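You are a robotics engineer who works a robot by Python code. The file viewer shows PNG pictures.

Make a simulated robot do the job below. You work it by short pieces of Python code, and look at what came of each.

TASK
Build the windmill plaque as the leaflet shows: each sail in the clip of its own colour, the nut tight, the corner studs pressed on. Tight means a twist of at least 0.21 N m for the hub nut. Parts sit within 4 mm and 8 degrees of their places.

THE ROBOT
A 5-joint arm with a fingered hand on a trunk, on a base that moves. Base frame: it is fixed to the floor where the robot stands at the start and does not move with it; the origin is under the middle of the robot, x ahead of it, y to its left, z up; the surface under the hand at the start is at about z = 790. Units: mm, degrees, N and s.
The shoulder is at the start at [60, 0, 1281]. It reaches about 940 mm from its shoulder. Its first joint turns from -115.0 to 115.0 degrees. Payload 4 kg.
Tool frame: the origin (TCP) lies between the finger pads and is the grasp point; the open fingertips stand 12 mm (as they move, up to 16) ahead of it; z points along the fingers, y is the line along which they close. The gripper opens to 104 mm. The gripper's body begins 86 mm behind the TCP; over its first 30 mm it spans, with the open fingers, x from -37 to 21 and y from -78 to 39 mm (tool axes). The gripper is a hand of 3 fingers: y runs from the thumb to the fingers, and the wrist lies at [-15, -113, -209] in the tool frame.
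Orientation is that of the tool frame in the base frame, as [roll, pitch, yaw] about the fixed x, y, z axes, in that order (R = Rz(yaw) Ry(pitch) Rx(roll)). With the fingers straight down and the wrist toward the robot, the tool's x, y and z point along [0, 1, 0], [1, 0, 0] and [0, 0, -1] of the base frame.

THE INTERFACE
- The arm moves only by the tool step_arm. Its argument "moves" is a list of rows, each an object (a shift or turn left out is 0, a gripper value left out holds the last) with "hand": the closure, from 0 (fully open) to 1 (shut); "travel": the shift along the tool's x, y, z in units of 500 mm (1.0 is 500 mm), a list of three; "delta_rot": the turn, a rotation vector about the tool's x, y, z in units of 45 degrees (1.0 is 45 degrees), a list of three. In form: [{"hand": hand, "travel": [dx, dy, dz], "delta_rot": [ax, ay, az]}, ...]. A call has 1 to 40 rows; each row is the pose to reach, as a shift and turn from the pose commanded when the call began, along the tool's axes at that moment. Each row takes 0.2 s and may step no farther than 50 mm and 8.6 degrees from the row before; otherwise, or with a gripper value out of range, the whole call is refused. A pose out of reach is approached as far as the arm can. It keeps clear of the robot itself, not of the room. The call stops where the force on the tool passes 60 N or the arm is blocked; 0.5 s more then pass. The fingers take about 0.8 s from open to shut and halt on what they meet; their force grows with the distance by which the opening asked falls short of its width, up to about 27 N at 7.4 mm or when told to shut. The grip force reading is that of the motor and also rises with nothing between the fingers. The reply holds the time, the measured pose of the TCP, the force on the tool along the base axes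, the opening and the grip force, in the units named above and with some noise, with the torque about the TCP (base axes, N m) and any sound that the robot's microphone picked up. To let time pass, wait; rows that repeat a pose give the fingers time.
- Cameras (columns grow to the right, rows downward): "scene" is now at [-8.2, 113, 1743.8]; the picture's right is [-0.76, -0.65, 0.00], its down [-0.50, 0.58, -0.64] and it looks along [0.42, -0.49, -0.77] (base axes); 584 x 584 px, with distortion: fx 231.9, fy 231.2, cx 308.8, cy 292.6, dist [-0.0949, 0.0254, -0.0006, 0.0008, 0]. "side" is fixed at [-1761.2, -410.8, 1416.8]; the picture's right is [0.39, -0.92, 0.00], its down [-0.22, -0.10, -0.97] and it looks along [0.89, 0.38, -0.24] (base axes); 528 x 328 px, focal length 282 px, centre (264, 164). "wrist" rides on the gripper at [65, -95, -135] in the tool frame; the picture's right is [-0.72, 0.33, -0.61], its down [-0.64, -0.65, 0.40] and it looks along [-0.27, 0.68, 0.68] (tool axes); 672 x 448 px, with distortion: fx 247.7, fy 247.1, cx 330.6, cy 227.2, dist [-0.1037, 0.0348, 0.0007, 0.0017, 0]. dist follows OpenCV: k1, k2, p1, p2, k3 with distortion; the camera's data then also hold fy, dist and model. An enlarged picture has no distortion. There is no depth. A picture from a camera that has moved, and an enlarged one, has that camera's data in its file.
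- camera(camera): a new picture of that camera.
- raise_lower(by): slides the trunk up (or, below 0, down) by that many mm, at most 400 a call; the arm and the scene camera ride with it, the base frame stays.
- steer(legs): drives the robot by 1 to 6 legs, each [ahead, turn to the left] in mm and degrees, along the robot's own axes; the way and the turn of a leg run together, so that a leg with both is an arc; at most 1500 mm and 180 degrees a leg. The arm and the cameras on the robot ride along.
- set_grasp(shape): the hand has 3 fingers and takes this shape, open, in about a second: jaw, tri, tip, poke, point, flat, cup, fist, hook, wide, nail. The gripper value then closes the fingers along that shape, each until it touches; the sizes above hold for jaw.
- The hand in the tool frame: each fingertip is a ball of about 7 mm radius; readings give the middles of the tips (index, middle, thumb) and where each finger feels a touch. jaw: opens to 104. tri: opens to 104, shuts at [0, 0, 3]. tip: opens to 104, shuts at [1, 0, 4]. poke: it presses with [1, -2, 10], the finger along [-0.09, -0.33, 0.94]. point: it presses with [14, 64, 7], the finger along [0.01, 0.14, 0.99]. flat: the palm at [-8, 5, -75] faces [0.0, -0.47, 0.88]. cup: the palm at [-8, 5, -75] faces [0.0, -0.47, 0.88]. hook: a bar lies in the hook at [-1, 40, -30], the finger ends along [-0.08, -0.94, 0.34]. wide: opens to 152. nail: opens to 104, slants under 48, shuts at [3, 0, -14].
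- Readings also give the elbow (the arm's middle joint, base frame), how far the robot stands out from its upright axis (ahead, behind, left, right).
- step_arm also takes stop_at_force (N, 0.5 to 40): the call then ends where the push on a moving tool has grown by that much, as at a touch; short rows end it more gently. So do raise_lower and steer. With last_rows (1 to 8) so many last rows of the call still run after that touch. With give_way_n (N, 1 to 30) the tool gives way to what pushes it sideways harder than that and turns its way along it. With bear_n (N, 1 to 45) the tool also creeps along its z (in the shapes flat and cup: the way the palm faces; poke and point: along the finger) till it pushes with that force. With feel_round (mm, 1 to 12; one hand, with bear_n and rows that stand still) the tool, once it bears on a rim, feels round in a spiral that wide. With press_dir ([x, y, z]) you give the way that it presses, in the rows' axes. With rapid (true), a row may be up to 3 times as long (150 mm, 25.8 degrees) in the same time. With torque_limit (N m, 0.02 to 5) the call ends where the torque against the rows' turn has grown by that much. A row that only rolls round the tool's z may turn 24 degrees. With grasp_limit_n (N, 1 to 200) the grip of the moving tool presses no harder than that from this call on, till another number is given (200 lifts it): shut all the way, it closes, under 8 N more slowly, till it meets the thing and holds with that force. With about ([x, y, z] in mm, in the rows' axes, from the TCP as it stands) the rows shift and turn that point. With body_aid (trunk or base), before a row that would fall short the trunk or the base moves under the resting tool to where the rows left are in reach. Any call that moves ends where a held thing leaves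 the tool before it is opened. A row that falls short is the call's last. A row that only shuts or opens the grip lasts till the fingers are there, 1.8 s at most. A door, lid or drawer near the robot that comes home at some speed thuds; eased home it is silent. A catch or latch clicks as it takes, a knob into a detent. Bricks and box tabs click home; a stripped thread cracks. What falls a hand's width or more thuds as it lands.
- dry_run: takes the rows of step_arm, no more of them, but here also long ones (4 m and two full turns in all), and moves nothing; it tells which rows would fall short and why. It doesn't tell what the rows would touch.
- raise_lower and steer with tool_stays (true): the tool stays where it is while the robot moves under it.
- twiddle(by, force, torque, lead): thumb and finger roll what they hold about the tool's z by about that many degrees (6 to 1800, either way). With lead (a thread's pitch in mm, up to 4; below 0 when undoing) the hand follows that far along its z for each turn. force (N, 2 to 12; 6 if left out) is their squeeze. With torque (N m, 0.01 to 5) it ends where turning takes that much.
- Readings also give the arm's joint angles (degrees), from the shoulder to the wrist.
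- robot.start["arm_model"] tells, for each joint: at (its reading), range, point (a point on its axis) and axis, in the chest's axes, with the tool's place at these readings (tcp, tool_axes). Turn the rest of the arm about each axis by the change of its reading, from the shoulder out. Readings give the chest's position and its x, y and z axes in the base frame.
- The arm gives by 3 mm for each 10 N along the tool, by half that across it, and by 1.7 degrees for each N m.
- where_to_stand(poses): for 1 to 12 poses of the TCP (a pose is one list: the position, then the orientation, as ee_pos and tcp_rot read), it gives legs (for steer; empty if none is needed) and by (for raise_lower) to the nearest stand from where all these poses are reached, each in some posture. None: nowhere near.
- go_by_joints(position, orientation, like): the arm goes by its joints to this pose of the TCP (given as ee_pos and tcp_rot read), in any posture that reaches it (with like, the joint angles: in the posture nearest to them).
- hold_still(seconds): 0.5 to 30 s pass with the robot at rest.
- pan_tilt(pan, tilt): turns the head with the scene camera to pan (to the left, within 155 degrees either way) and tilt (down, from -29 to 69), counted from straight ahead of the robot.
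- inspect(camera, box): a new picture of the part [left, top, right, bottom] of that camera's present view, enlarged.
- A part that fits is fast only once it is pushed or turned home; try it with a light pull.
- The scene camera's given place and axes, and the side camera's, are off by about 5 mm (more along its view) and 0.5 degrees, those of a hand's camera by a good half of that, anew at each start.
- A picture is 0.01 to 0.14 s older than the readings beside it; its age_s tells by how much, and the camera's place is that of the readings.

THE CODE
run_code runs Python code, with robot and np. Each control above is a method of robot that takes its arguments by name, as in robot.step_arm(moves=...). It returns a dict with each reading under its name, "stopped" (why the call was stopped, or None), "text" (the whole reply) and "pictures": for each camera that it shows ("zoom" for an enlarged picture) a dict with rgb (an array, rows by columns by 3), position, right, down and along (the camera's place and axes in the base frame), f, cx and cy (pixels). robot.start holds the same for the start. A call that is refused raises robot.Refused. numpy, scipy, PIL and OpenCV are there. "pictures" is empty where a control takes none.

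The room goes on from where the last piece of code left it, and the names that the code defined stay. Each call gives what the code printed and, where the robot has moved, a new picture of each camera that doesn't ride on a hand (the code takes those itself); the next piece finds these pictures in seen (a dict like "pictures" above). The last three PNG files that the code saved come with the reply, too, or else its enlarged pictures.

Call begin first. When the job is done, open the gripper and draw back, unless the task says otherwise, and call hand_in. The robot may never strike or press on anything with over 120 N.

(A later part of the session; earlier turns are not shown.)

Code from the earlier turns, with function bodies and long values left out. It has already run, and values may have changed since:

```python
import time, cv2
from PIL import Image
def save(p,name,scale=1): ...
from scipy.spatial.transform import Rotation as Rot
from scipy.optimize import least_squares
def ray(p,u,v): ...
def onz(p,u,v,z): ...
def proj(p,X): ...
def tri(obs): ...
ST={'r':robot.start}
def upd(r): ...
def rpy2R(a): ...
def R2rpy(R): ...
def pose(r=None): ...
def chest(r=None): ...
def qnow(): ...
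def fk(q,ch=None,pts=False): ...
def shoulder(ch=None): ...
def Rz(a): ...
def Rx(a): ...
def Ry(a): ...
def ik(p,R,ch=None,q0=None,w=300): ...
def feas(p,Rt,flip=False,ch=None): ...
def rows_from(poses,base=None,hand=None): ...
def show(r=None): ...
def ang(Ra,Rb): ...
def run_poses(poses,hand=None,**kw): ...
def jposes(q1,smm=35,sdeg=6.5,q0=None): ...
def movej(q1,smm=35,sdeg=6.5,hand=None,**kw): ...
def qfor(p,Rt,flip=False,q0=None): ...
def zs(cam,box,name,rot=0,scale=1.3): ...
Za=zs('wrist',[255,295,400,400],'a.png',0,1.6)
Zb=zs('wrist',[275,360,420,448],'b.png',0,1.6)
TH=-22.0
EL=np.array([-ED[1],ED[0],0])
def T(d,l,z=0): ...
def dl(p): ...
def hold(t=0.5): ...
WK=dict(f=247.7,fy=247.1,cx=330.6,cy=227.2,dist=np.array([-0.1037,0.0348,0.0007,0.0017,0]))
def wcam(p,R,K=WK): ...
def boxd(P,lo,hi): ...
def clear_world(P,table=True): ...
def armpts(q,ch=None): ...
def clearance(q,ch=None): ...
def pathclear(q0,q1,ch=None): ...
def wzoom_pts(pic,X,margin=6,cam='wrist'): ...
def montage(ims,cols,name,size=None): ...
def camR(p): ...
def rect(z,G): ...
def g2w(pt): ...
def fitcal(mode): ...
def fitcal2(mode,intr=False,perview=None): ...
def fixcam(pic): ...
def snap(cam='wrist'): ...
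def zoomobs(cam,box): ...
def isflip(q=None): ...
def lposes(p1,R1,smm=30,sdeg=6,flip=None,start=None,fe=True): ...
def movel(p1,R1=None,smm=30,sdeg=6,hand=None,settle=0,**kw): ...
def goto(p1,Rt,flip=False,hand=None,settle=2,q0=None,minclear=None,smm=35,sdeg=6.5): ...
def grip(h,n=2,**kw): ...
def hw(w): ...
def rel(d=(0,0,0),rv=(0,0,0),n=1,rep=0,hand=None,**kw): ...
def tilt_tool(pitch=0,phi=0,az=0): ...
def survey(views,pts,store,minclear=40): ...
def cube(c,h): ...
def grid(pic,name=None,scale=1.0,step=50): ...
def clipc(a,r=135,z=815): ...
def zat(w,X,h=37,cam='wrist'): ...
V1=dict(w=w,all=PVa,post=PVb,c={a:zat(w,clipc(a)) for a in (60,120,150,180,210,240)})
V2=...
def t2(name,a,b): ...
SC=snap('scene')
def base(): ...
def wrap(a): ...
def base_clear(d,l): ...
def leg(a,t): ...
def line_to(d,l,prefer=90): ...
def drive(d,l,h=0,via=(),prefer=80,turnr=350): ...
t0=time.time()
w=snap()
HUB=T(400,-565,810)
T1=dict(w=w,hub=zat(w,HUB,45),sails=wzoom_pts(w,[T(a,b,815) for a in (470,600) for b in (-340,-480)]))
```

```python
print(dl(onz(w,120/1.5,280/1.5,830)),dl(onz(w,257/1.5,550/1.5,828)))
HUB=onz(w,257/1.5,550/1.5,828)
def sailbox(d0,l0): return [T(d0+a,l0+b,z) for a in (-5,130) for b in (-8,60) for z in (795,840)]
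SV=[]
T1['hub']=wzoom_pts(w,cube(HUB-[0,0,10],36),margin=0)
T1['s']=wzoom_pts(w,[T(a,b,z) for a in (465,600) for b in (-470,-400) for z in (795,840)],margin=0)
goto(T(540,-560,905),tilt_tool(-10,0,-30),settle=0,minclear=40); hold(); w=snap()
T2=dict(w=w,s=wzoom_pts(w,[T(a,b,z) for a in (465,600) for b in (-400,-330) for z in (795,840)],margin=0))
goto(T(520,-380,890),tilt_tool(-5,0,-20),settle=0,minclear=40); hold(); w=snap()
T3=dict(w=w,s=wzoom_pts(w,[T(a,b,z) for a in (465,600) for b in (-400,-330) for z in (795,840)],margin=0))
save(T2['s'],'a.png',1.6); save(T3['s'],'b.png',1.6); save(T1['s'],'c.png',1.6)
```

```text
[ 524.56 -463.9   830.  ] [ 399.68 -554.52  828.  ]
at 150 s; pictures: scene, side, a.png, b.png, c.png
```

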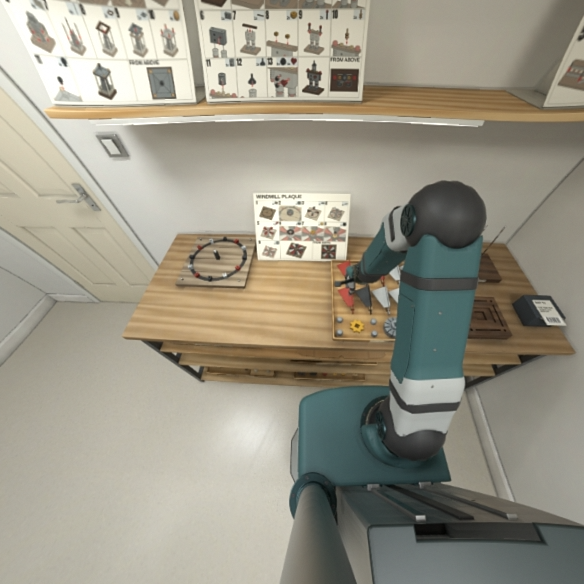

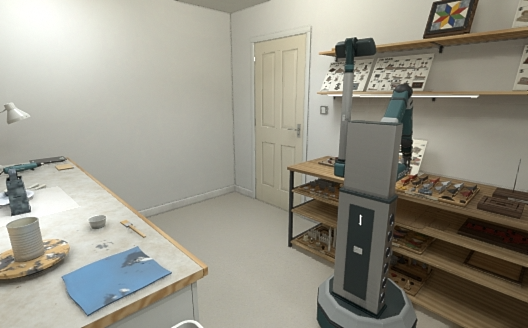

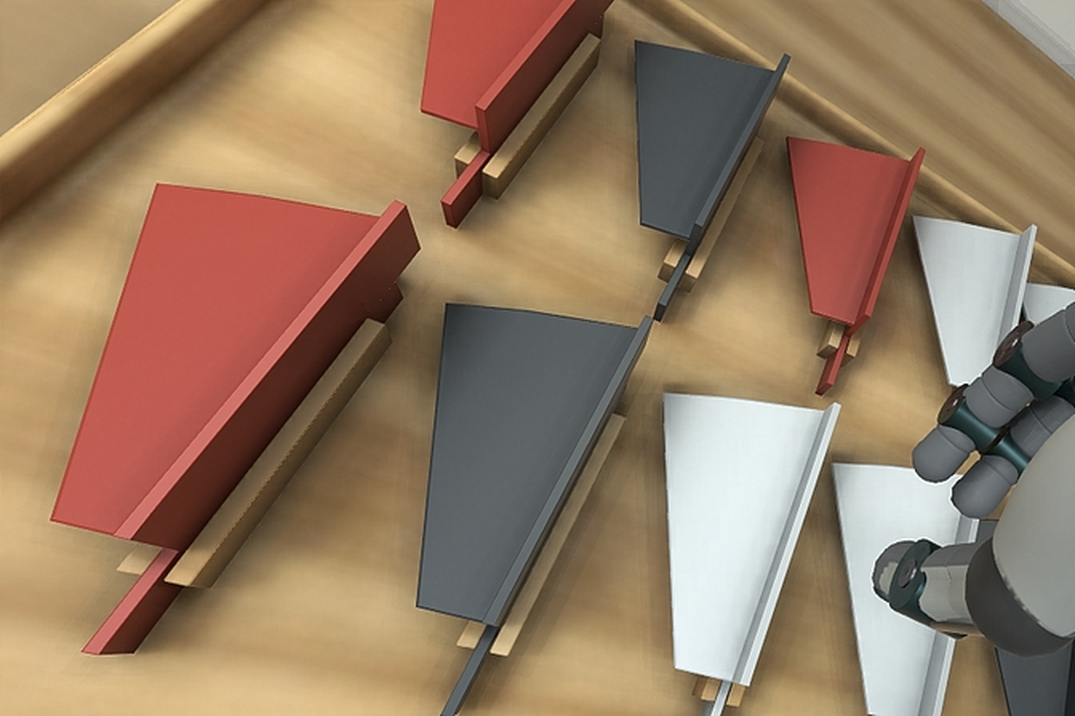

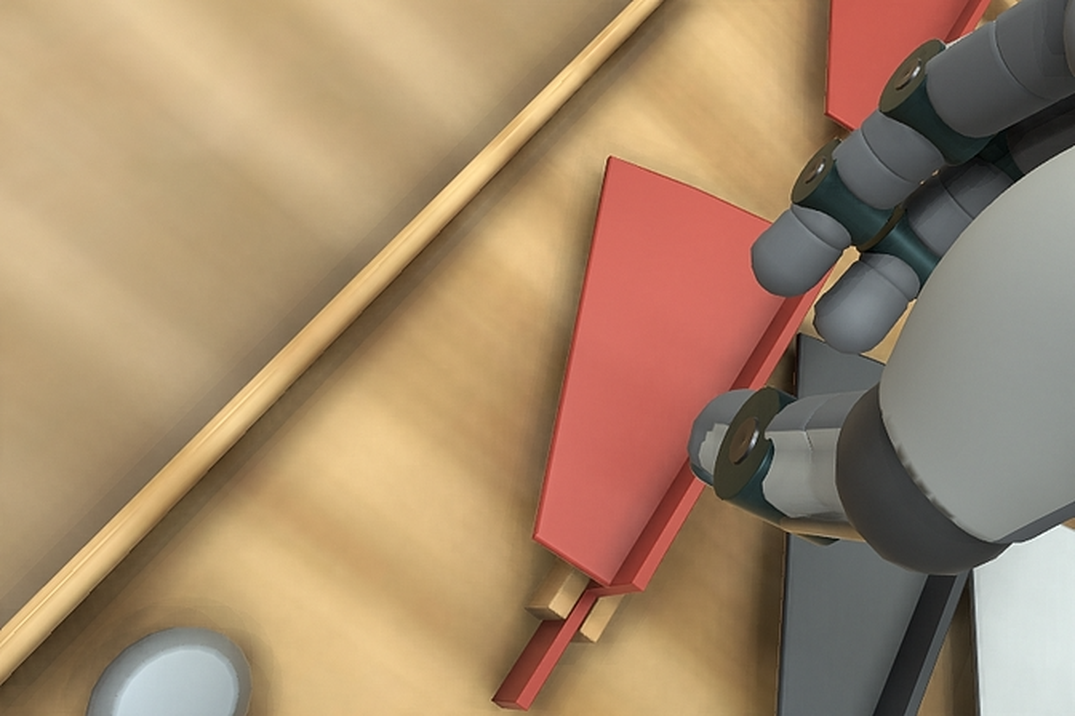

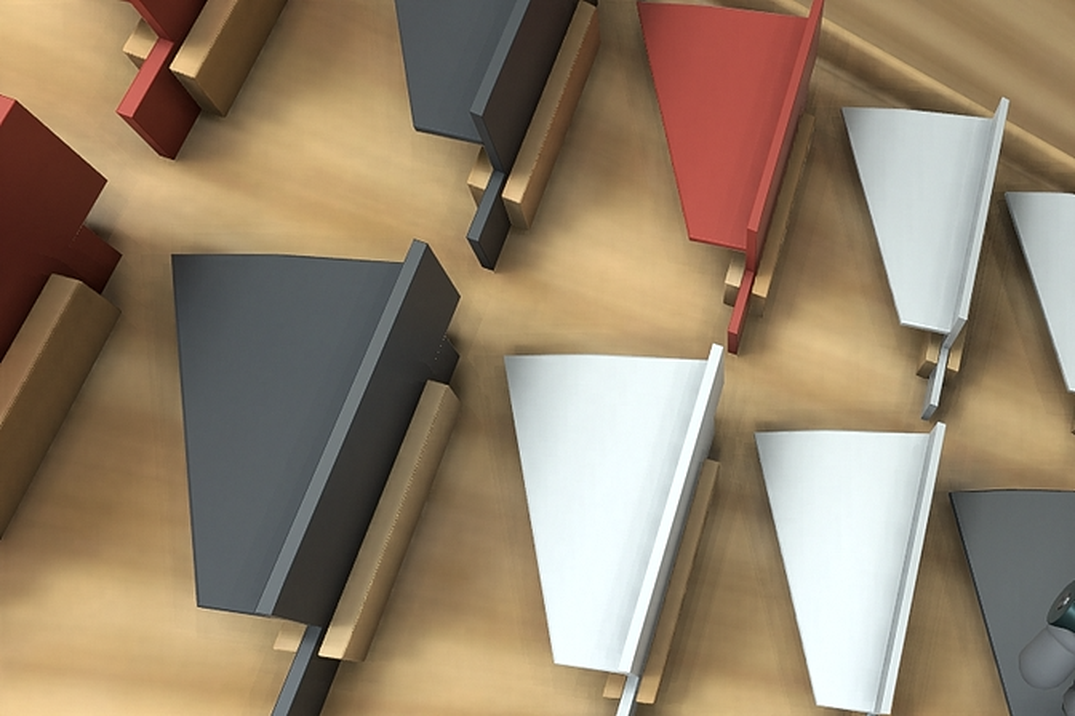

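```python
k=1.6
def tt(name,*obs):
    X,e=tri([(p,u/k,v/k) for p,u,v in obs]); print(name,dl(X),e); return X
a,b,c=T2['s'],T3['s'],T1['s']
tt('blade outer corner',(a,156,184),(b,611,156))
tt('blade inner corner',(a,51,519),(b,535,536))
tt('stub top L',(a,82,651),(b,503,706))
tt('stub top R',(a,100,655),(b,527,710))
tt('fin inner top L',(a,115,537),(b,634,585))
tt('fin inner top R',(a,131,540),(b,643,590))
print('dark')
tt('blade outer corner',(a,445,304),(c,172,255))
tt('blade inner corner',(a,417,606),(c,197,607))
tt('fin outer top L',(a,646,316),(c,414,240))
tt('fin outer top R',(a,653,319),(c,427,242))
tt('fin inner top L',(a,484,622),(c,256,613))
tt('fin inner top R',(a,496,625),(c,272,615))
def onl(p,u,v,l):
    o,d=ray(p,u/k,v/k); return dl(o+d*(l-o@EL)/(d@EL))
L=tri([(a,131/k,540/k),(b,643/k,590/k)])[0]@EL
for n,uv in dict(fin_out_top=(406,205),fin_out_bot=(421,248),notch=(395,283),tab_out_bot=(402,297),fin_in_top=(131,540),fin_in_bot=(180,551),stub_top=(100,655),stub_bot=(135,653)).items(): print(n,onl(a,*uv,L))
print('red back', onl(c,176,158,L),onl(c,132,118,L))
```

```text
blade outer corner [ 578.94 -345.31  802.92] [0.59, 0.59]
blade inner corner [ 489.88 -382.38  816.35] [0.79, 0.79]
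stub top L [ 463.91 -399.09  807.23] [1.39, 1.39]
stub top R [ 464.69 -402.99  810.35] [0.7, 0.7]
fin inner top L [ 489.22 -399.8   834.1 ] [0.73, 0.73]
fin inner top R [ 489.47 -402.15  833.82] [0.59, 0.59]
dark
blade outer corner [ 577.96 -417.23  803.73] [0.16, 0.16]
blade inner corner [ 488.94 -454.43  817.55] [0.67, 0.67]
fin outer top L [ 589.05 -472.72  835.33] [0.33, 0.33]
fin outer top R [ 589.66 -475.05  834.78] [0.04, 0.04]
fin inner top L [ 488.76 -471.41  834.68] [0.66, 0.66]
fin inner top R [ 488.76 -474.31  835.32] [0.6, 0.6]
fin_out_top [ 592.41 -402.15  831.3 ]
fin_out_bot [ 594.31 -402.15  800.7 ]
notch [ 579.57 -402.15  800.49]
tab_out_bot [ 580.48 -402.15  787.4 ]
fin_in_top [ 490.02 -402.15  834.5 ]
fin_in_bot [ 490.   -402.15  808.  ]
stub_top [ 465.14 -402.15  808.41]
stub_bot [ 464.99 -402.15  790.41]
red back [ 611.22 -402.15  790.5 ] [ 609.57 -402.15  807.62]
at 150 s; pictures: none, as the robot has not moved
```

```python
from scipy.ndimage import map_coordinates
def prism(poly,vec):
    "poly: n x 3 planar convex polygon, swept by vec"
    poly=np.array(poly,float); return np.vstack([poly,poly+np.array(vec,float)])
def box(x0,x1,y0,y1,z0,z1): return prism([[x0,y0,z0],[x1,y0,z0],[x1,y1,z0],[x0,y1,z0]],[0,0,z1-z0])
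def pedges(V):
    n=len(V)//2; return [(i,(i+1)%n) for i in range(n)]+[(n+i,n+(i+1)%n) for i in range(n)]+[(i,n+i) for i in range(n)]
def pplanes(V):
    n=len(V)//2; c=V.mean(0); F=[(0,n//3 if n>4 else 1,2*n//3 if n>4 else 2),(n,n+(n//3 if n>4 else 1),n+(2*n//3 if n>4 else 2))]+[(i,(i+1)%n,n+i) for i in range(n)]
    F=np.array(F); N=np.cross(V[F[:,1]]-V[F[:,0]],V[F[:,2]]-V[F[:,0]]); N/=np.linalg.norm(N,axis=1)[:,None]
    D=(N*V[F[:,0]]).sum(1); s=np.where(N@c<D,1,-1); return N*s[:,None],D*s
def hidden(X,o,solids,shrink=0.08):
    hid=np.zeros(len(X),bool); d=o-X
    for V in solids:
        N,D=pplanes(V); a=(D-shrink)-X@N.T; b=d@N.T
        with np.errstate(divide='ignore',invalid='ignore'): t=a/b
        t1=np.where(b>0,t,np.inf).min(1); t0=np.where(b<0,t,-np.inf).max(1)
        hid|=(np.maximum(t0,0)<np.minimum(t1,1))
    return hid
def xf(V,p,R): return V@R.T+p
class Model:
    "solids: occluding prisms; segs: list of (a,b) edges to track"
    def __init__(s,solids,segs): s.solids=solids; s.segs=np.array(segs,float)
    def at(s,p,R): return Model([xf(V,p,R) for V in s.solids],xf(s.segs,p,R))
    def __add__(s,o): return Model(s.solids+o.solids,np.concatenate([s.segs,o.segs]))
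def alledges(V): return [(V[i],V[j]) for i,j in pedges(V)]
SP=dict(L=125.,a=24.6,tb=113.,h=14.,H=41.,t=3.,zb=29.,sl=0.36,yo=56.5,xo=114.5,yi=19.,xm=122.,ym=29.,tk=1.6)
def sail_model(P=None):
    "x from the stub end outward, y to the blade side, z up from the spar's lower edge"
    P=P or SP; g=type('g',(),P); t=g.t/2
    tab=box(0,g.tb,-t,t,0,g.h); fin=box(g.a,g.L,-t,t,g.h,g.H)
    bz=lambda y:g.zb-g.sl*(y-t)
    top=np.array([[g.a,t,bz(t)],[g.L,t,bz(t)],[g.xm,g.ym,bz(g.ym)],[g.xo,g.yo,bz(g.yo)],[g.a,g.yi,bz(g.yi)]])
    bl=prism(top,np.array([0,-g.sl,-1])/np.hypot(1,g.sl)*g.tk)
    segs=[]
    for y in (-t,t):
        o=[(0,0),(0,g.h),(g.a,g.h),(g.a,g.H),(g.L,g.H),(g.L,g.h),(g.tb,g.h),(g.tb,0)]
        segs+=[((o[i][0],y,o[i][1]),(o[(i+1)%8][0],y,o[(i+1)%8][1])) for i in range(8)]
    segs+=[((x,-t,z),(x,t,z)) for x,z in o]
    segs+=[(top[i],top[(i+1)%5]) for i in range(5)]+[(bl[5+i],bl[5+(i+1)%5]) for i in (1,2,3,4)]
    return Model([tab,fin,bl],segs)
PP_=dict(r0=121.,r1=137.,r2=141.,w=6.8,s=1.85,hc=18.,ri=121.,ro=137.5,hr=1.5,post=8.,hp=46.,half=160.,pin=135.,pl=80.)
def plaque_model(P=None,post=True):
    "origin on the top face at the post; x to the wall, y left"
    P=P or PP_; g=type('g',(),P); solids=[];segs=[]
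    for a in range(0,360,30):
        R=Rz(a)
        for b in (box(g.r0,g.r1,g.s,g.w,0,g.hc),box(g.r0,g.r1,-g.w,-g.s,0,g.hc),box(g.r1,g.r2,-g.w,g.w,0,g.hc)): solids.append(b@R.T)
        o=[(g.r0,g.s),(g.r0,g.w),(g.r2,g.w),(g.r2,-g.w),(g.r0,-g.w),(g.r0,-g.s),(g.r1,-g.s),(g.r1,g.s)]
        S=[((*o[i],g.hc),(*o[(i+1)%8],g.hc)) for i in range(8)]+[((*o[i],g.hr),(*o[i],g.hc)) for i in range(6)]
        segs+=list(np.array(S)@R.T)
    b=box(-g.post,g.post,-g.post,g.post,0,g.hp); solids.append(b)
    if post: segs+=alledges(b)
    for y in (-g.pl,0,g.pl): pass
    return Model(solids,segs)
HANDPOLY=np.array([(296,285),(310,245),(335,215),(400,165),(480,175),(590,218),(672,200),(672,448),(535,448),(440,295),(370,330),(345,328),(298,316)])
def rawpix(X,tcp): return proj(wcam(*tcp),X)
def inpoly(u,poly):
    from matplotlib.path import Path
    return Path(poly).contains_points(u)
try: inpoly(np.zeros((1,2)),HANDPOLY)
except Exception as e:
    def inpoly(u,poly):
        M=np.zeros((448,672),np.uint8); cv2.fillPoly(M,[np.array(poly,np.int32)],1)
        return M[np.clip(u[:,1].round().astype(int),0,447),np.clip(u[:,0].round().astype(int),0,671)]>0
def samples(M,pic,occ=(),step=1.5,hand=HANDPOLY):
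    L=np.linalg.norm(M.segs[:,1]-M.segs[:,0],axis=1); n=np.maximum(1,((L-1.5)/step).astype(int))
    I=np.repeat(np.arange(len(L)),n); k=np.concatenate([np.arange(m) for m in n])
    t=(0.75+(L[I]-1.5)*(k+.5)/n[I])/L[I]
    X=M.segs[I,0]+(M.segs[I,1]-M.segs[I,0])*t[:,None]
    H,W=pic['rgb'].shape[:2]; zc=(X-pic['position'])@pic['along']; u=proj(pic,X)
    ok=(zc>20)&(u[:,0]>6)&(u[:,0]<W-7)&(u[:,1]>6)&(u[:,1]<H-7)
    I,t,X=I[ok],t[ok],X[ok]
    if len(X)==0: return I,t
    ok=~hidden(X,pic['position'],list(M.solids)+list(occ))
    if hand is not None and 'along' in pic and pic.get('tcp') is not None:
        ok&=~inpoly(proj({**pic,**WK},X),hand)
    return I[ok],t[ok]
def spts(M,I,t): return M.segs[I,0]+(M.segs[I,1]-M.segs[I,0])*t[:,None]
def find_edges(M,pic,I,t,wmm,gmin=3.0):
    if 'sm' not in pic: pic['sm']=cv2.GaussianBlur(np.sqrt(pic['rgb'].astype(np.float32)*255),(0,0),0.8)
    X=spts(M,I,t); u=proj(pic,X); D=M.segs[I,1]-M.segs[I,0]; D/=np.linalg.norm(D,axis=1)[:,None]
    tg=proj(pic,X+D*0.5)-u; ln=np.linalg.norm(tg,axis=1); tg/=ln[:,None]+1e-9; nr=np.c_[-tg[:,1],tg[:,0]]
    mmpp=np.linalg.norm(X-pic['position'],axis=1)/pic['f']*((X-pic['position'])@pic['along']/np.linalg.norm(X-pic['position'],axis=1))**1.5
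    wpx=np.maximum(wmm/mmpp,2.0); K=int(np.ceil(wpx.max()))+2; s=np.arange(-K,K+.1,0.5)
    prof=0
    for o in (-2,0,2):
        Q=(u+o*tg)[:,None]+s[None,:,None]*nr[:,None]
        prof=prof+cv2.remap(pic['sm'],Q[...,0].astype(np.float32),Q[...,1].astype(np.float32),cv2.INTER_LINEAR,borderMode=cv2.BORDER_REPLICATE)/3
    g=np.linalg.norm(prof[:,2:]-prof[:,:-2],axis=2); s=s[1:-1]
    pk=(g[:,1:-1]>=g[:,:-2])&(g[:,1:-1]>g[:,2:])&(g[:,1:-1]>gmin)&(np.abs(s[1:-1])[None]<=wpx[:,None])
    sc=np.where(pk,np.minimum(g[:,1:-1],25)*np.exp(-0.5*(s[1:-1][None]/(0.7*wpx[:,None]))**2),0)
    j=sc.argmax(1)+1; r=np.arange(len(j)); ok=(sc.max(1)>0)&(ln/0.5*mmpp>0.2)
    den=g[r,j-1]-2*g[r,j]+g[r,j+1]; off=s[j]+0.5*np.where(np.abs(den)>1e-6,0.5*(g[r,j-1]-g[r,j+1])/np.where(den==0,1,den),0)
    return I[ok],t[ok],(u+off[:,None]*nr)[ok],nr[ok],mmpp[ok],len(I)
def efit(build,x0,pics,wins=(2,1.2,0.7,0.45),prior=None,occ=(),hand=HANDPOLY,step=1.5,verbose=False):
    "build(x,i) -> Model in the world as picture i sees it"
    x=np.array(x0,float)
    for wmm in wins:
        E=[]
        for i,pic in enumerate(pics):
            M=build(x,i); I,t=samples(M,pic,occ(x,i) if callable(occ) else occ,step,hand)
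            if len(I): E.append((i,find_edges(M,pic,I,t,wmm)))
        def f(x):
            out=[];cache={}
            for i,(I,t,u,nr,mm,_) in E:
                key=getattr(build,'key',lambda i:i)(i)
                if key not in cache: cache[key]=build(x,i)
                out.append(((proj(pics[i],spts(cache[key],I,t))-u)*nr).sum(1)*mm)
            if prior is not None: out.append(prior(x))
            return np.concatenate(out)
        s=least_squares(f,x,loss='cauchy',f_scale=max(0.12,wmm*0.25),max_nfev=12,diff_step=None); x=s.x
    n=sum(len(e[1][0]) for e in E); N=sum(e[1][5] for e in E); r=s.fun[:n]
    info=dict(n=n,N=N,inl=int((np.abs(r)<0.25).sum()),med=round(float(np.median(np.abs(r))),3))
    try: info['sd']=np.sqrt(np.diag(np.linalg.inv(s.jac.T@s.jac)))*0.2*np.sqrt(6)
    except Exception: pass
    return x,info
def overlay(pic,Ms,scale=1.5,occ=(),hand=None,cols=((0,255,0),(255,0,255),(0,220,255))):
    im=cv2.resize(pic['rgb'],None,fx=scale,fy=scale,interpolation=cv2.INTER_CUBIC)
    Ms=Ms if isinstance(Ms,list) else [Ms]
    for M,c in zip(Ms,cols):
        I,t=samples(M,pic,list(occ)+[s for m in Ms if m is not M for s in m.solids],1.0,hand)
        if len(I):
            for u in (proj(pic,spts(M,I,t))+.5)*scale-.5: cv2.circle(im,(int(u[0]*8),int(u[1]*8)),6,c,-1,cv2.LINE_AA,3)
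    return im
def savei(im,name): Image.fromarray(im).save(name)
for P in (T1,T2,T3): P['s']['tcp']=P['w']['tcp']
RT=Rz(TH)
pics=[T1['s'],T2['s'],T3['s']]
keys=list(SP); 
def slots(d,l): return [xf(box(22,100,s*2,s*7,0,12),T(d,l,794),RT) for s in(-1,1)]
def build(x,i):
    P=dict(zip(keys,x[:len(keys)])); y=x[len(keys):]; M=sail_model(P); off=y[12:].reshape(3,3)[i]
    return M.at(T(*y[0:3])+off,RT@Rot.from_rotvec(y[3:6],degrees=True).as_matrix())+M.at(T(*y[6:9])+off,RT@Rot.from_rotvec(y[9:12],degrees=True).as_matrix())
x0=np.r_[[SP[k] for k in keys],464.5,-400.8,794,0,0,0,464.3,-473,794,0,0,0,np.zeros(9)]
occ=slots(464.5,-400.8)+slots(464.3,-473)
x,info=efit(build,x0,pics,wins=(2.5,2,1.5,1,0.7,0.45,0.4),prior=lambda x:np.r_[(x-x0)[:-9]*0.03,x[-9:]*0.3],occ=occ)
print(dict(zip(keys,x.round(2).tolist())),x[len(keys):],info)
savei(overlay(pics[1],build(x,1),1.6,occ),'a.png'); savei(overlay(pics[2],build(x,2),1.6,occ),'b.png'); XS=x
```

```text
{'L': 126.21, 'a': 25.03, 'tb': 112.97, 'h': 15.89, 'H': 39.49, 't': 2.62, 'zb': 28.22, 'sl': 0.3, 'yo': 57.92, 'xo': 114.2, 'yi': 18.83, 'xm': 120.11, 'ym': 36.15, 'tk': -0.01} [ 463.94 -402.24  795.33   -2.56    0.23   -0.66  462.86 -474.02  795.66   -2.51    0.26   -0.75   -0.      0.08    0.47    0.91   -0.06   -0.02
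   -0.23   -0.03   -0.84] {'n': 1809, 'N': 1851, 'inl': 1648, 'med': 0.032, 'sd': array([1.21, 0.38, 1.11, 0.38, 0.55, 0.06, 0.48, 0.01, 0.57, 1.11, 0.19, 1.23, 1.93, 0.07, 1.37, 1.16, 2.89, 0.21, 0.24, 0.1 , 1.37, 1.07, 2.92,
       0.23, 0.25, 0.1 , 1.38, 1.4 , 1.68, 1.41, 1.03, 1.63, 1.43, 1.57, 1.68])}
at 150 s; pictures: a.png, b.png
```

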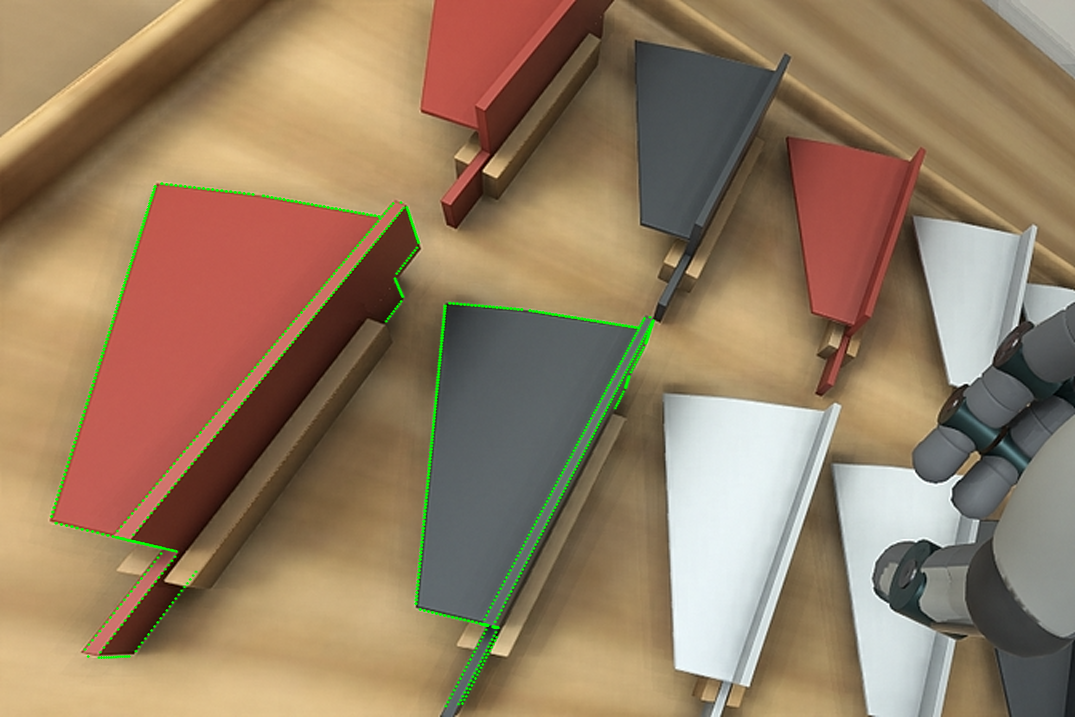

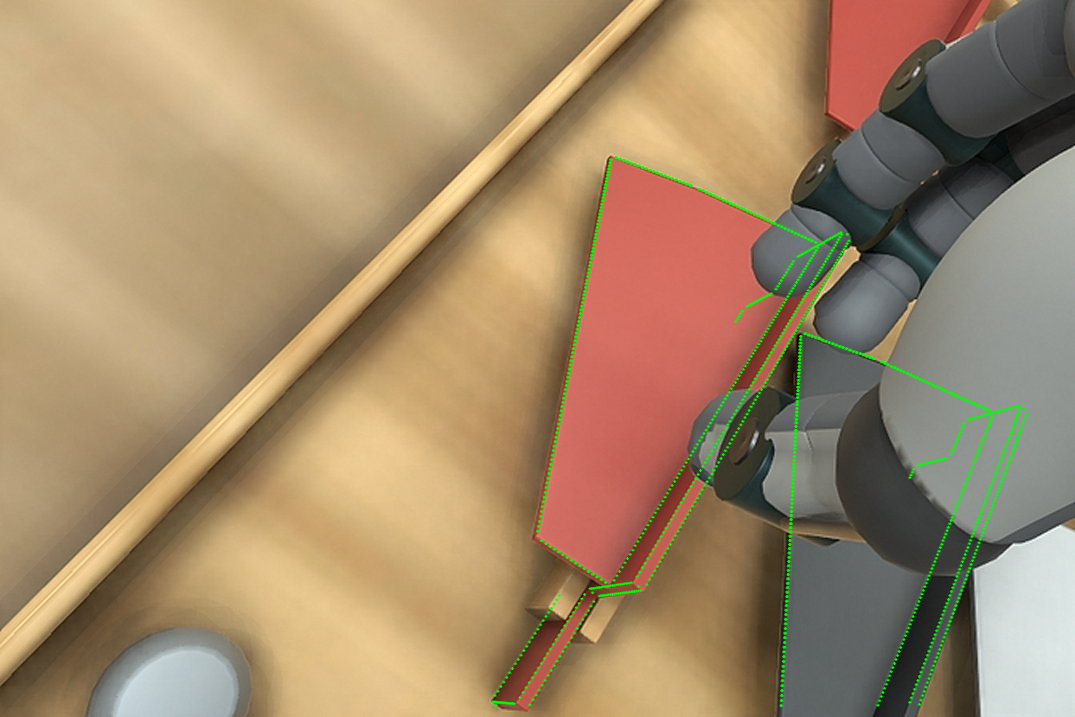

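```python
pics=[T1['s'],T2['s'],T3['s'],fixcam(Zb),fixcam(Za)]
def build(x,i):
    P=dict(zip(keys,x[:len(keys)])); y=x[len(keys):]; M=sail_model(P); off=y[12:24].reshape(4,3)[min(i,3)]
    W=M.at(T(*y[0:3])+off,RT@Rot.from_rotvec(y[3:6],degrees=True).as_matrix())+M.at(T(*y[6:9])+off,RT@Rot.from_rotvec(y[9:12],degrees=True).as_matrix())
    if i>=3: W=W+M.at(T(*y[24:27])+off,RT@Rot.from_rotvec(y[27:30],degrees=True).as_matrix())
    return W
x0=np.r_[XS[:len(keys)+12],XS[-9:],0,0,0,603,-403.8,795.4,-2.5,0.2,-0.7]; x0[keys.index('tk')]=1.6
savei(np.vstack([overlay(pics[3],build(x0,3),1.3),overlay(pics[4],build(x0,4),1.3)]),'a.png')
```

```text
at 150 s; pictures: a.png
```

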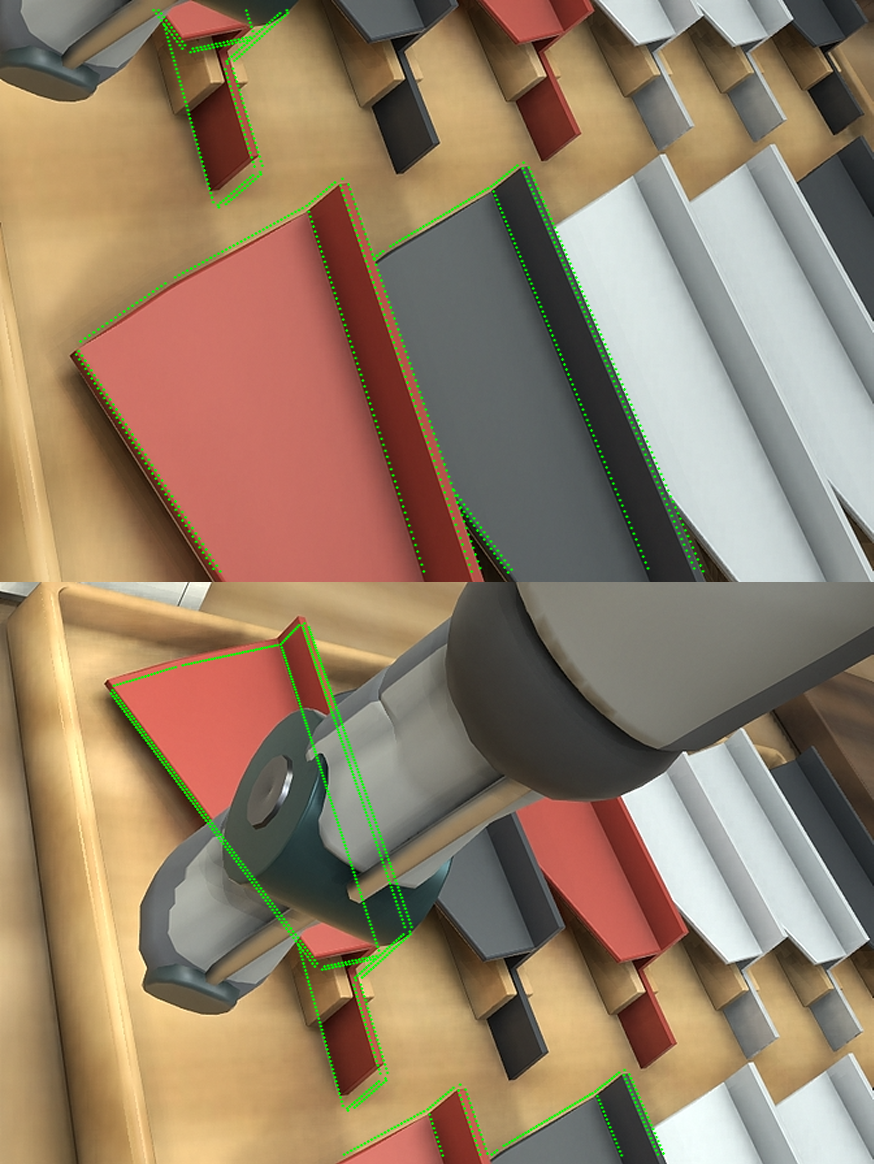

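```python
x0[-6]=609; W=np.r_[np.ones(len(keys)+12)*0.03,np.ones(12)*0.4,np.ones(6)*0.02]; W[keys.index('tk')]=5
occ=slots(464,-402)+slots(463,-474)+slots(609,-404)
tb=np.array([(272,352),(290,325),(340,296),(340,290),(420,290),(420,320),(365,335),(335,352),(326,361),(290,376),(272,368)])
pics[4]['tcp']=None; pics[3]['tcp']=None
for p in pics[3:]: p['tcp']=1
def hand_for(i): return tb
_s=samples
def samples2(M,pic,occ=(),step=1.5,hand=HANDPOLY): return _s(M,pic,occ,step,tb if pic.get('tcp')==1 else hand)
samples=samples2
x,info=efit(build,x0,pics,wins=(2.5,2,1.5,1,0.7,0.45,0.4),prior=lambda x:(x-x0)*W,occ=occ)
samples=_s
print(dict(zip(keys,x.round(2).tolist())),x[len(keys):],info['n'],info['inl'],info['med']); XS=x
SP=dict(zip(keys,x[:len(keys)]))
savei(np.vstack([overlay(pics[3],build(x,3),1.3,occ),overlay(pics[4],build(x,4),1.3,occ)]),'a.png')
# plaque
pp=[V['c'][a] for V in (V1,V2) for a in V['c']]+[V1['post'],V2['post'],V1['all'],V2['all']]
vi=[0]*6+[1]*6+[0,1,0,1]
pk=['r0','r1','r2','w','s','hc','post','hp']
def buildp(x,i):
    P={**PP_,**dict(zip(pk,x[:8]))}; return plaque_model(P).at(T(*x[8:11])+x[12:15]*(1 if vi[i] else -1),Rz(TH+x[11]))
buildp.key=lambda i:vi[i]
x0=np.r_[[PP_[k] for k in pk],747,213.6,810.3,0,0,0,0]
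t0=time.time()
x,info=efit(buildp,x0,pp,wins=(1.5,1,0.7,0.5,0.45),prior=lambda x:np.r_[(x-x0)[:12]*0.03,x[12:]*0.5])
print(dict(zip(pk,x.round(2).tolist())),x[8:],info,time.time()-t0); XP=x
savei(overlay(V1['all'],buildp(x,14),1.6),'b.png'); montage([overlay(pp[i],buildp(x,i),1) for i in (2,8,10,13)],2,'c.png')
```

```text
{'L': 126.21, 'a': 25.15, 'tb': 112.87, 'h': 15.62, 'H': 39.11, 't': 2.7, 'zb': 27.63, 'sl': 0.3, 'yo': 57.96, 'xo': 114.12, 'yi': 18.89, 'xm': 120.14, 'ym': 36.19, 'tk': -0.02} [ 463.82 -402.34  795.77   -2.68    0.08   -0.73  462.75 -474.11  796.18   -2.65    0.2    -0.78   -0.03    0.02    0.62    0.95   -0.05    0.03
   -0.11    0.04   -0.91   -0.6    -0.01   -0.99  606.48 -401.38  798.36   -2.69   -0.79    0.56] 2789 2596 0.041
{'r0': 120.4, 'r1': 136.03, 'r2': 140.16, 'w': 6.88, 's': 2.11, 'hc': 17.16, 'post': 7.86, 'hp': 45.62} [747.05 213.83 810.26  -0.65   0.47   0.12  -0.39] {'n': 3904, 'N': 4046, 'inl': 2609, 'med': 0.159, 'sd': array([3.86, 4.37, 4.49, 0.22, 0.08, 0.58, 0.26, 1.48, 6.22, 1.51, 7.09, 0.01, 2.14, 0.95, 0.77])} 4.81170129776001
at 150 s; pictures: a.png, b.png, c.png
```

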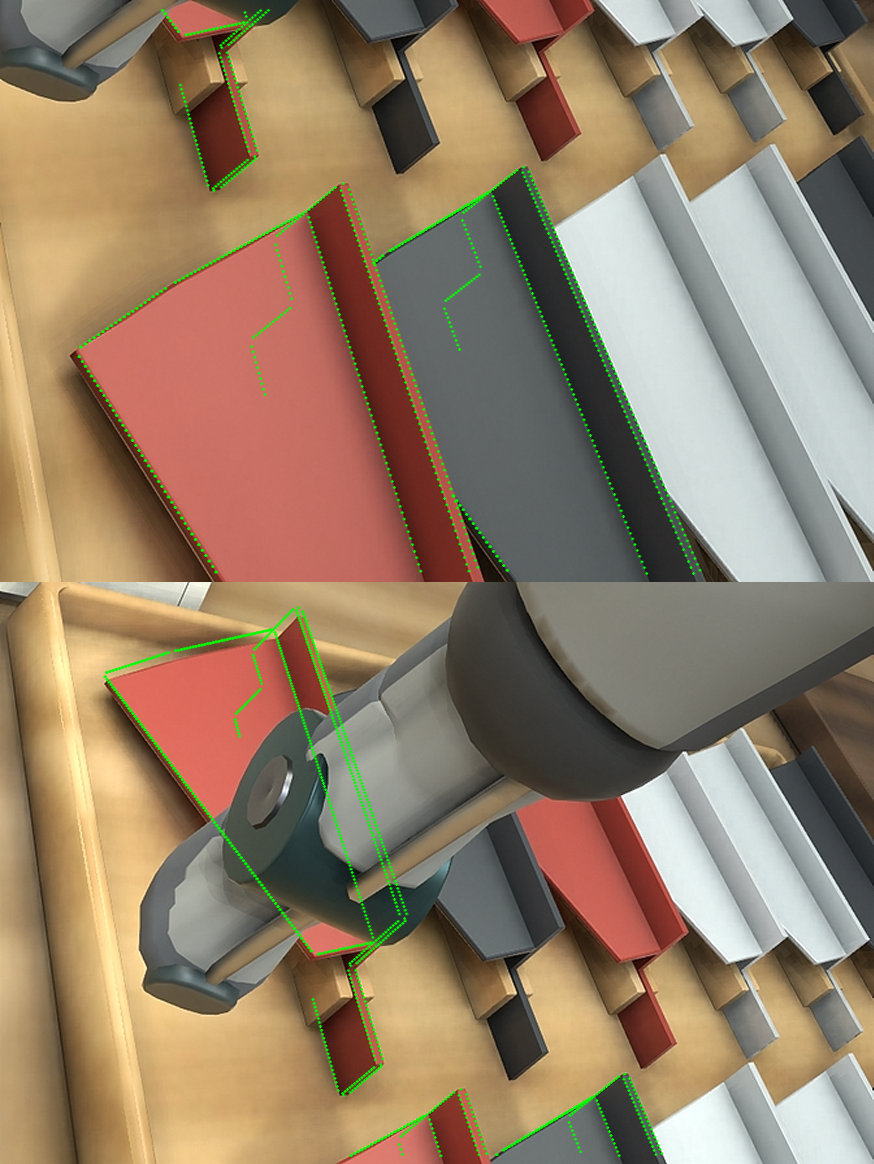

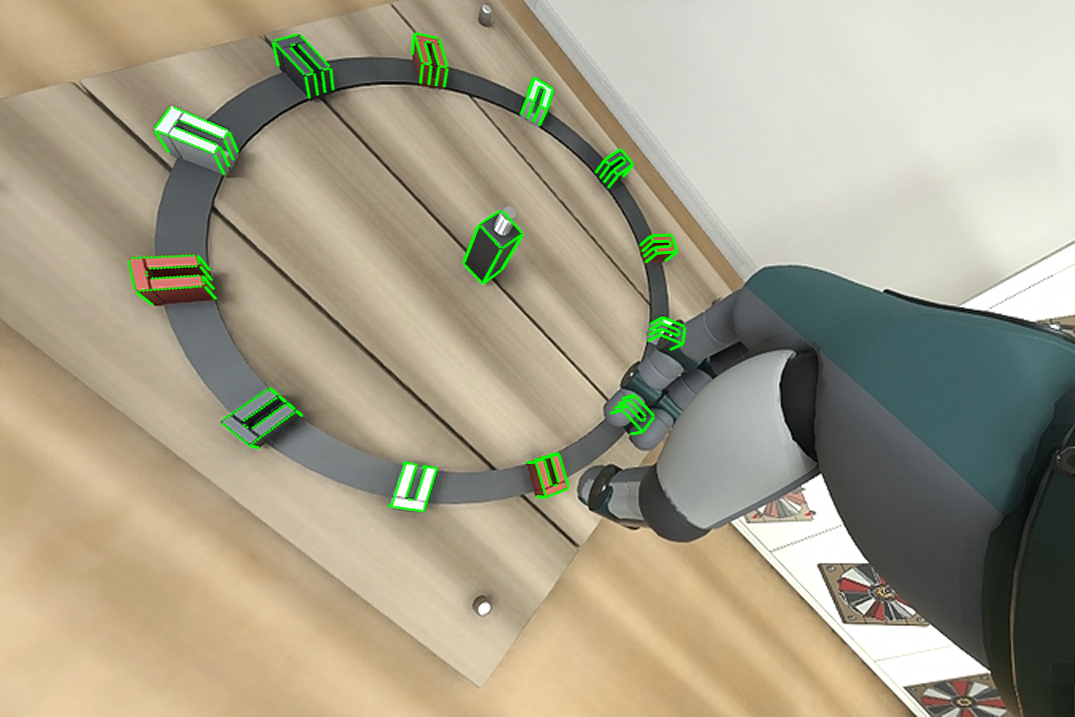

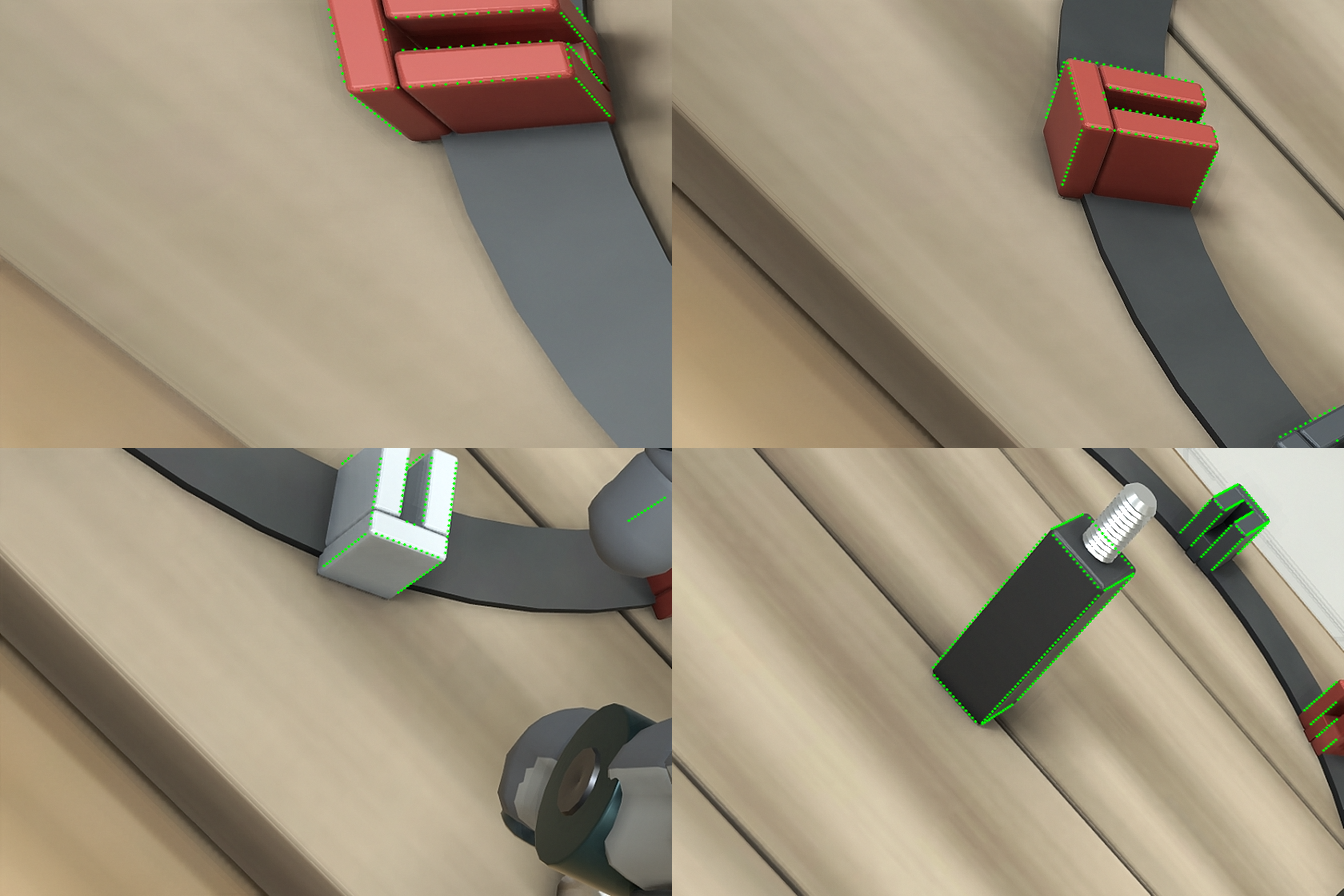

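```python
PP_.update(dict(zip(pk,XP[:8]))); PLQ=T(*XP[8:11]); PYAW=TH+XP[11]
def build(x,i):
    P=dict(zip(keys,x[:len(keys)])); P['tk']=1.5; y=x[len(keys):]; M=sail_model(P); off=y[12:24].reshape(4,3)[min(i,3)]
    return M.at(T(*y[0:3])+off,RT@Rot.from_rotvec(y[3:6],degrees=True).as_matrix())+M.at(T(*y[6:9])+off,RT@Rot.from_rotvec(y[9:12],degrees=True).as_matrix())
x0=XS[:-6].copy(); pics[3]['tcp']=None
x,info=efit(build,x0,pics[:4],wins=(0.8,0.6,0.45,0.4),prior=lambda x:(x-x0)*W[:-6].clip(0,0.4),occ=occ)
SP=dict(zip(keys,x[:len(keys)])); SP['tk']=1.5; print({k:round(float(v),2) for k,v in SP.items()},x[len(keys):],info['n'],info['inl'],info['med']); XS=x
savei(overlay(pics[3],build(x,3),1.6,occ),'a.png')
HV=[T1['hub']]; T1['hub']['tcp']=T1['w']['tcp']
for pos,pit in ((T(440,-640,880),-5),(T(450,-560,900),5)):
    goto(pos,tilt_tool(pit,0,-40),settle=0,minclear=40); hold(); w=snap(); HV.append(wzoom_pts(w,cube(HUB-[0,0,14],np.array([38,38,16])),margin=0))
save(HV[1],'b.png',1.5); save(HV[2],'c.png',1.5)
```

```text
{'L': 126.2, 'a': 25.24, 'tb': 112.9, 'h': 15.79, 'H': 39.27, 't': 2.66, 'zb': 27.79, 'sl': 0.3, 'yo': 57.99, 'xo': 114.15, 'yi': 18.85, 'xm': 120.17, 'ym': 36.07, 'tk': 1.5} [ 463.81 -402.38  795.63   -2.62    0.05   -0.72  462.73 -474.13  796.06   -2.6     0.17   -0.78   -0.08    0.01    0.73    0.91   -0.02    0.15
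   -0.05    0.05   -1.02   -0.57   -0.04   -1.12] 1957 1698 0.049
at 154 s; pictures: scene, side, a.png, b.png, c.png
```

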